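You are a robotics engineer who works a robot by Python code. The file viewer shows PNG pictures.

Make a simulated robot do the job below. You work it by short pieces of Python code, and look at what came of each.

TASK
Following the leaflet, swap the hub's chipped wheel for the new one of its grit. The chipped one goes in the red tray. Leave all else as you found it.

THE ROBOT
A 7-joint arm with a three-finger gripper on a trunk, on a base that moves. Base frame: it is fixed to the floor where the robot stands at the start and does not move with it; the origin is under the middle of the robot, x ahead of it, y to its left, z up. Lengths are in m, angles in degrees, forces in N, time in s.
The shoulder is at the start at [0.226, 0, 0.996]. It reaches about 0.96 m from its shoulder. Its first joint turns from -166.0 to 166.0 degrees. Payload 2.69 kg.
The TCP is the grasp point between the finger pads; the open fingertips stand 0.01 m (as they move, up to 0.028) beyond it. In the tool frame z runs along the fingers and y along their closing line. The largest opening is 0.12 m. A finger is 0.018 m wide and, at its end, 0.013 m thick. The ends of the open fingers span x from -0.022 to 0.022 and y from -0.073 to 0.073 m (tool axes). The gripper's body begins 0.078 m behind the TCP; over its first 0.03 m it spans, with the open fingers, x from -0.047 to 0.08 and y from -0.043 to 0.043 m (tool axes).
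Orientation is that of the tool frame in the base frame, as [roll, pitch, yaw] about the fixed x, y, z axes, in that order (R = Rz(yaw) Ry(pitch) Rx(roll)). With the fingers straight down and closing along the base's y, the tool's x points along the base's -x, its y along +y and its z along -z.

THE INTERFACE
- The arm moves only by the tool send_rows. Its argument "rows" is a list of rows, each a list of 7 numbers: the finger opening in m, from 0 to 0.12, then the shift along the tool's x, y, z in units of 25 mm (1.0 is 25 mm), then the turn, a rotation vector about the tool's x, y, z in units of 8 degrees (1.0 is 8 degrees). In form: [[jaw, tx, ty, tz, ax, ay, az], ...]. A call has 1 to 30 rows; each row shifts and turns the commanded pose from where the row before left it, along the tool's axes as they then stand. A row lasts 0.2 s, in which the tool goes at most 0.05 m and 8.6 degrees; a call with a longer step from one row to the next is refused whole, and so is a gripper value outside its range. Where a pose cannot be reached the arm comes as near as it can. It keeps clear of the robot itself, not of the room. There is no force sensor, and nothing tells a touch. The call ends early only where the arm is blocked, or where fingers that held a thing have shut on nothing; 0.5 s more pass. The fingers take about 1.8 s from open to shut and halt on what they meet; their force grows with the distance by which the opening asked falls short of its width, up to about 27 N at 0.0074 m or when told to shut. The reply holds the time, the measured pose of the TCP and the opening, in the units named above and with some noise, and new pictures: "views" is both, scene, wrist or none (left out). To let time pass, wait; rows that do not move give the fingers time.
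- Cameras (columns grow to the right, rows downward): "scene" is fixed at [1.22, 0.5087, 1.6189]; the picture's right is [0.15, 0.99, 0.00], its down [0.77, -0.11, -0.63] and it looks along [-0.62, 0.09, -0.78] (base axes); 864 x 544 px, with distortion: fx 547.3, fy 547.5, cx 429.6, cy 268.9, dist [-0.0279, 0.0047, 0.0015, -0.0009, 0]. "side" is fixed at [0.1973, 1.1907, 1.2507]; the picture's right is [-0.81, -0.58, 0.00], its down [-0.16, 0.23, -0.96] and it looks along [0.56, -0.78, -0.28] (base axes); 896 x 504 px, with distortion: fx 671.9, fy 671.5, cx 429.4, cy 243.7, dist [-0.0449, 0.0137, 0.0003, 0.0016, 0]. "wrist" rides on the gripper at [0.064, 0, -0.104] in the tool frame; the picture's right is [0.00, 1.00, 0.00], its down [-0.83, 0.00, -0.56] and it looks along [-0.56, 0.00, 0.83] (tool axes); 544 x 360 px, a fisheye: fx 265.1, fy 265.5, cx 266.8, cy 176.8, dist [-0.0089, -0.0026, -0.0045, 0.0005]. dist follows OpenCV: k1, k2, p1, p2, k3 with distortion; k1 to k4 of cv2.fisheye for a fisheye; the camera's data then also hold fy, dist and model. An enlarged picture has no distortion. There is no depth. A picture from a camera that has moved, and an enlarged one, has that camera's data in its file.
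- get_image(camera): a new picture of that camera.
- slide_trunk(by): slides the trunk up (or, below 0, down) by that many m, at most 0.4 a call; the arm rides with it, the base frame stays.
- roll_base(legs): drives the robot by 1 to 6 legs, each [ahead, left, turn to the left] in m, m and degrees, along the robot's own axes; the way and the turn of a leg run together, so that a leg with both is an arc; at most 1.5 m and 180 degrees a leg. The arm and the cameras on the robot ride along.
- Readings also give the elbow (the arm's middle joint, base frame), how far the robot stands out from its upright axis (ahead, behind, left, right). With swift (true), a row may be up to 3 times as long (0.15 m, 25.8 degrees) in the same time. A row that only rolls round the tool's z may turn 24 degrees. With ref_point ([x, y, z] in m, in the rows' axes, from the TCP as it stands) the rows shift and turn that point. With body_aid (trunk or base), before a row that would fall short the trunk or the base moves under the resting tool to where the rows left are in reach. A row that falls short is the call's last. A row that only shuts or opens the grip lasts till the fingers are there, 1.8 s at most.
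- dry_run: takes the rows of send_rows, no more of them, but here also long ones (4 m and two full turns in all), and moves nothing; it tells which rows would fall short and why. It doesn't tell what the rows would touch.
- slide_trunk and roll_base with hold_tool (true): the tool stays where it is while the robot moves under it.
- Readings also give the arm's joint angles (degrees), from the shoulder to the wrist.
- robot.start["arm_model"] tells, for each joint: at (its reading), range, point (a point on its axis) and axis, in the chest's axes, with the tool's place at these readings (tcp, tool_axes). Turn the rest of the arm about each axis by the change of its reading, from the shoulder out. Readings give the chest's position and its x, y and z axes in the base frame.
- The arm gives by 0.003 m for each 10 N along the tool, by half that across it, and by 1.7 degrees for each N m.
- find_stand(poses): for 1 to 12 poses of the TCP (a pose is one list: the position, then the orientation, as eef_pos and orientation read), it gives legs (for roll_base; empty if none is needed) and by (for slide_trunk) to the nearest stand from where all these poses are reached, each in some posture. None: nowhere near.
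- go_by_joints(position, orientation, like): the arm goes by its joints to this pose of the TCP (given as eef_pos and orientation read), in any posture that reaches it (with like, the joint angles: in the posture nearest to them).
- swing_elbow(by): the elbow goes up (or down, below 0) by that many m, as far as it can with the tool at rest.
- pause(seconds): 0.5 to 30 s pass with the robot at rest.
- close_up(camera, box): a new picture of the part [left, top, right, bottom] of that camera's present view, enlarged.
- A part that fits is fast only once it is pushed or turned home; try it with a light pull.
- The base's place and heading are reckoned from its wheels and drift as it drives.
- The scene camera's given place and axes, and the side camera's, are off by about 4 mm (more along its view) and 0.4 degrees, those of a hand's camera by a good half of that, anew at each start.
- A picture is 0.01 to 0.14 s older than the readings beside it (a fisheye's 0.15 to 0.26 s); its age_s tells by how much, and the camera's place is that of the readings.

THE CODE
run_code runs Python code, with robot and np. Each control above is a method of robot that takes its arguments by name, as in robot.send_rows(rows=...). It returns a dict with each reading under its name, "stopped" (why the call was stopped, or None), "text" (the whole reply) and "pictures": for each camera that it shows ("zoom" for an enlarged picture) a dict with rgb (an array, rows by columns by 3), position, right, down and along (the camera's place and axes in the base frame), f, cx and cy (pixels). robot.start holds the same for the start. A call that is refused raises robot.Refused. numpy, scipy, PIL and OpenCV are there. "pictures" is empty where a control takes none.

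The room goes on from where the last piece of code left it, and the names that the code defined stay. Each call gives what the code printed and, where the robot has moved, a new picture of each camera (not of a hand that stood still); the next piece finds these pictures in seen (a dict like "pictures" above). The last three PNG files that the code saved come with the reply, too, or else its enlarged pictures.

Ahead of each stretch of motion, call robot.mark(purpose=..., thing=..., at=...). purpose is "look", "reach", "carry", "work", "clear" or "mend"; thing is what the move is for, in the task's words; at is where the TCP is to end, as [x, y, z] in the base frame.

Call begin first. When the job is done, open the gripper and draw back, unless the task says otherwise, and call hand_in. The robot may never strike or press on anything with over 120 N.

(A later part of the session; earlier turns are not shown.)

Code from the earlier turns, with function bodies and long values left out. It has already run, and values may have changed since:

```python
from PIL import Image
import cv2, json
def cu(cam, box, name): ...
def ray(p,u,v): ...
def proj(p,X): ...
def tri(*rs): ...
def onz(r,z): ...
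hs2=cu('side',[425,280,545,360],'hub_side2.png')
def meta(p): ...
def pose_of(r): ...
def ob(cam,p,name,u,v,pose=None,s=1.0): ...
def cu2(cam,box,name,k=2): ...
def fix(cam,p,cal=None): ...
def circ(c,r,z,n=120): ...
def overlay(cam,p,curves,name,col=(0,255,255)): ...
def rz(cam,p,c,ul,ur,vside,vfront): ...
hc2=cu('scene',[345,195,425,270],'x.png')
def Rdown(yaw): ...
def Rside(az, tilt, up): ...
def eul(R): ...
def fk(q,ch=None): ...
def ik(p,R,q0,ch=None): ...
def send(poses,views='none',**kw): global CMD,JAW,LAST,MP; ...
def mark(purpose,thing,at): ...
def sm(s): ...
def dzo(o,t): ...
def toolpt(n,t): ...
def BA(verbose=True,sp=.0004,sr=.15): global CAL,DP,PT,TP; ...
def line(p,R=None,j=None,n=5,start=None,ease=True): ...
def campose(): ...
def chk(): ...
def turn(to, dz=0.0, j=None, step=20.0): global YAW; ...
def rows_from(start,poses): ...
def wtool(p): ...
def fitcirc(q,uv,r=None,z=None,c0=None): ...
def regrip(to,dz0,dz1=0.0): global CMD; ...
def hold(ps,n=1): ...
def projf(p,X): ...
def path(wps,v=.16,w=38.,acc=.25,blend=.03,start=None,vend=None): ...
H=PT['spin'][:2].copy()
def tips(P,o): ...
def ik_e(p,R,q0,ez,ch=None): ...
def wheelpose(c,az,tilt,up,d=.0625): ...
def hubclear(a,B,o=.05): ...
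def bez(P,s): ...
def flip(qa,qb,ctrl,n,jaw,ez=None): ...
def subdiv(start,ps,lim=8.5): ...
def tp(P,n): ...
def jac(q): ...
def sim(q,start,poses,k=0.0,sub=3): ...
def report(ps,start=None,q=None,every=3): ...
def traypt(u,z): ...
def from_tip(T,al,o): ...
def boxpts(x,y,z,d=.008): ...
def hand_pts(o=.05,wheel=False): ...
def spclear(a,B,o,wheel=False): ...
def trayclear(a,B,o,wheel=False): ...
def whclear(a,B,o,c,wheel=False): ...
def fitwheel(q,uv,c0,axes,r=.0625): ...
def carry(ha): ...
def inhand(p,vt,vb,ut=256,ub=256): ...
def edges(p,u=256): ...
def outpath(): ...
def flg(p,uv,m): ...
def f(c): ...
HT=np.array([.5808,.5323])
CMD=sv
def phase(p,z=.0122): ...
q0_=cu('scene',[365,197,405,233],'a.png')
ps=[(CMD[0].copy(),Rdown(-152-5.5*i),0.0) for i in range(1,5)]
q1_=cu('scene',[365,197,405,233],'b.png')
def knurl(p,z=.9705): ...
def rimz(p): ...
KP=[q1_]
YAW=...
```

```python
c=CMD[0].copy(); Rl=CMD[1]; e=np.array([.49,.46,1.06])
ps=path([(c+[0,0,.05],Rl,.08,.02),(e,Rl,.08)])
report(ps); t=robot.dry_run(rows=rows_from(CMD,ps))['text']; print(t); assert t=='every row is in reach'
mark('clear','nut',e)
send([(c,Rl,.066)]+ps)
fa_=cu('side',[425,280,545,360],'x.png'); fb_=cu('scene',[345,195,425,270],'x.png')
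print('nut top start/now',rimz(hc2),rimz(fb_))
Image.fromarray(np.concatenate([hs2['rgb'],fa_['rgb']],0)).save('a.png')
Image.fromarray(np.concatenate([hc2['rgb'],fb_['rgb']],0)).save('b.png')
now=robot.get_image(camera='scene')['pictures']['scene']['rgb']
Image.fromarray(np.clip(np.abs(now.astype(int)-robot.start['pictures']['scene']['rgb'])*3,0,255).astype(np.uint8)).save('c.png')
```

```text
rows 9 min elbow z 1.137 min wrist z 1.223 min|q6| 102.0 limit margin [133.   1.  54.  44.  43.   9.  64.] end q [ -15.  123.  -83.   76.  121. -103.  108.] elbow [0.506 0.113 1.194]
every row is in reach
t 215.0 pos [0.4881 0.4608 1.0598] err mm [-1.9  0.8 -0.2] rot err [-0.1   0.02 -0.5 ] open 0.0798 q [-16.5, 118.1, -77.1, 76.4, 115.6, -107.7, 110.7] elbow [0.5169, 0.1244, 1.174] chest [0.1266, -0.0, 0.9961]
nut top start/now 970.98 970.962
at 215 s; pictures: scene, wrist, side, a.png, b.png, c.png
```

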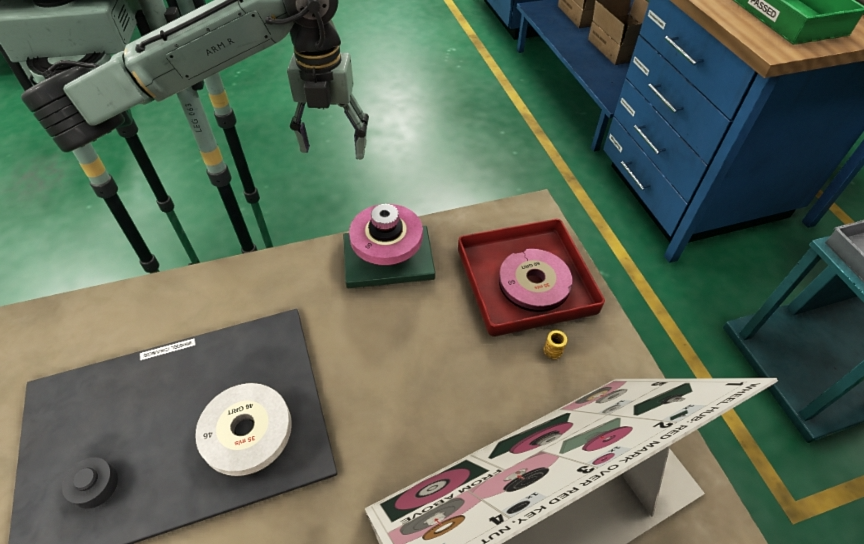

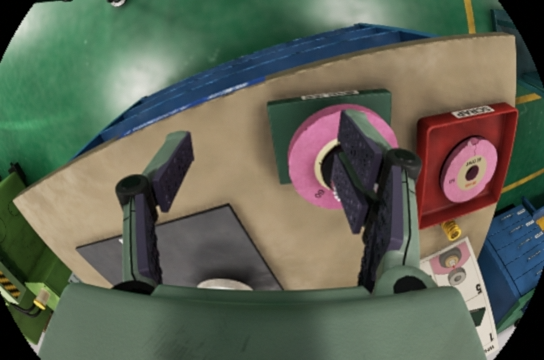

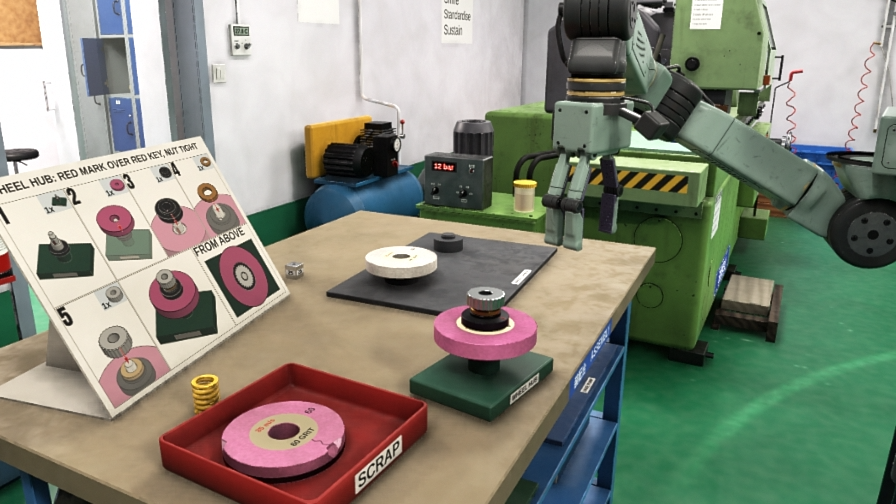

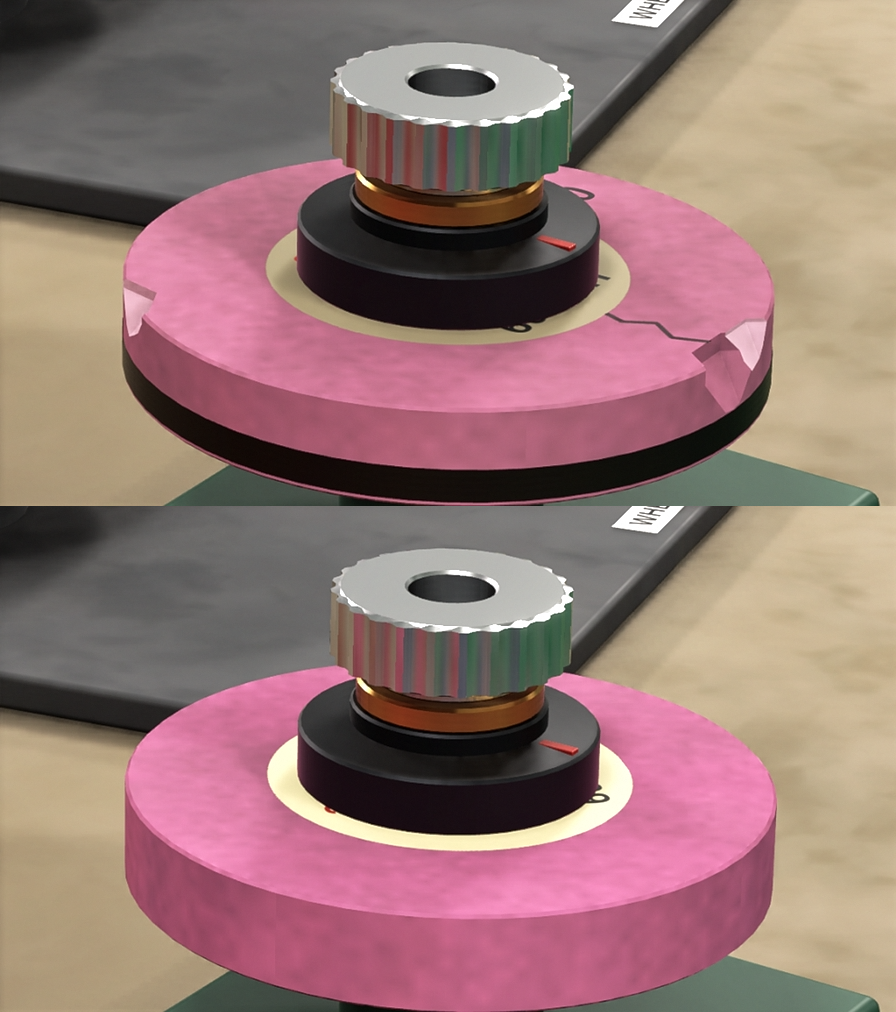

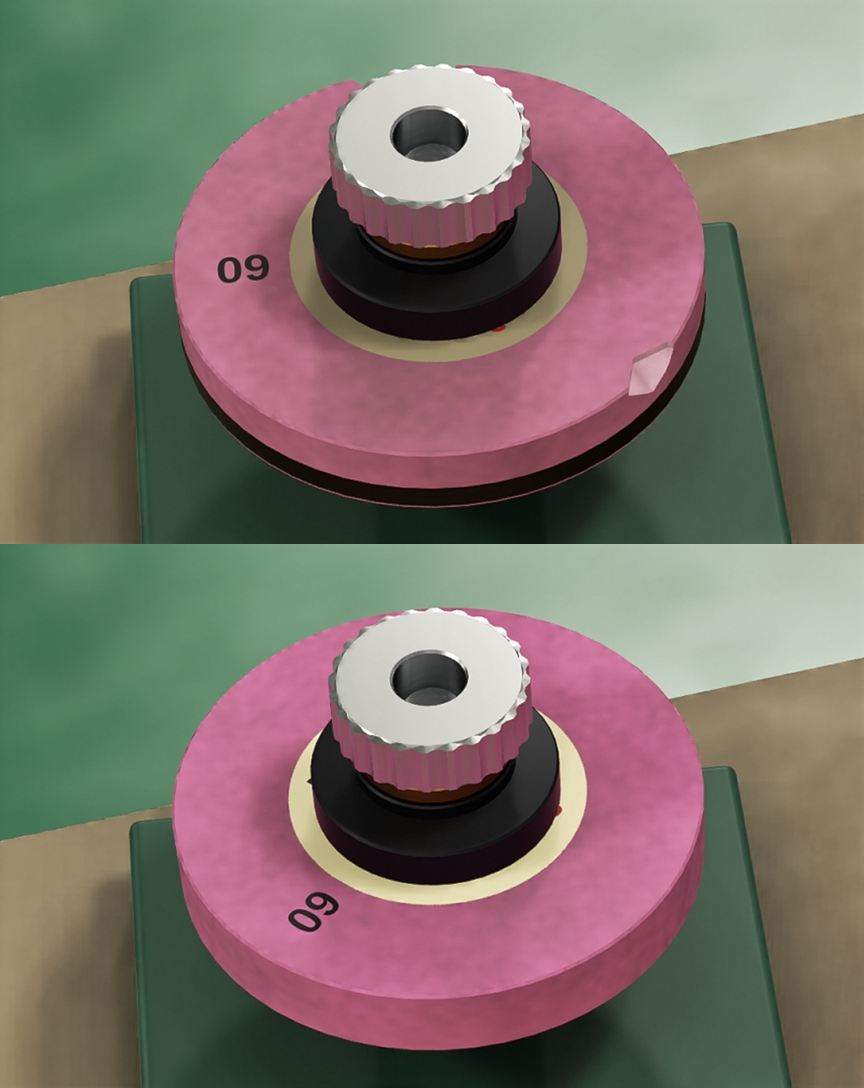

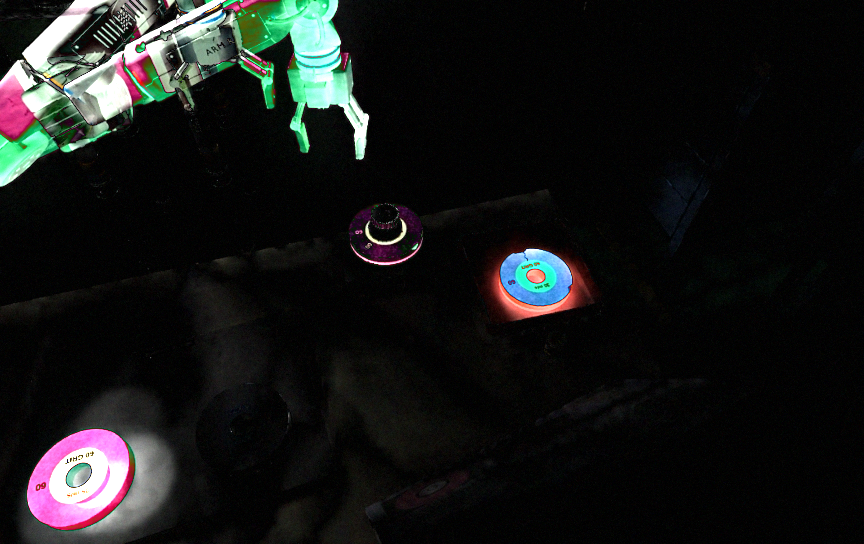

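Request:
hand_in()

```text
Handed in.
```

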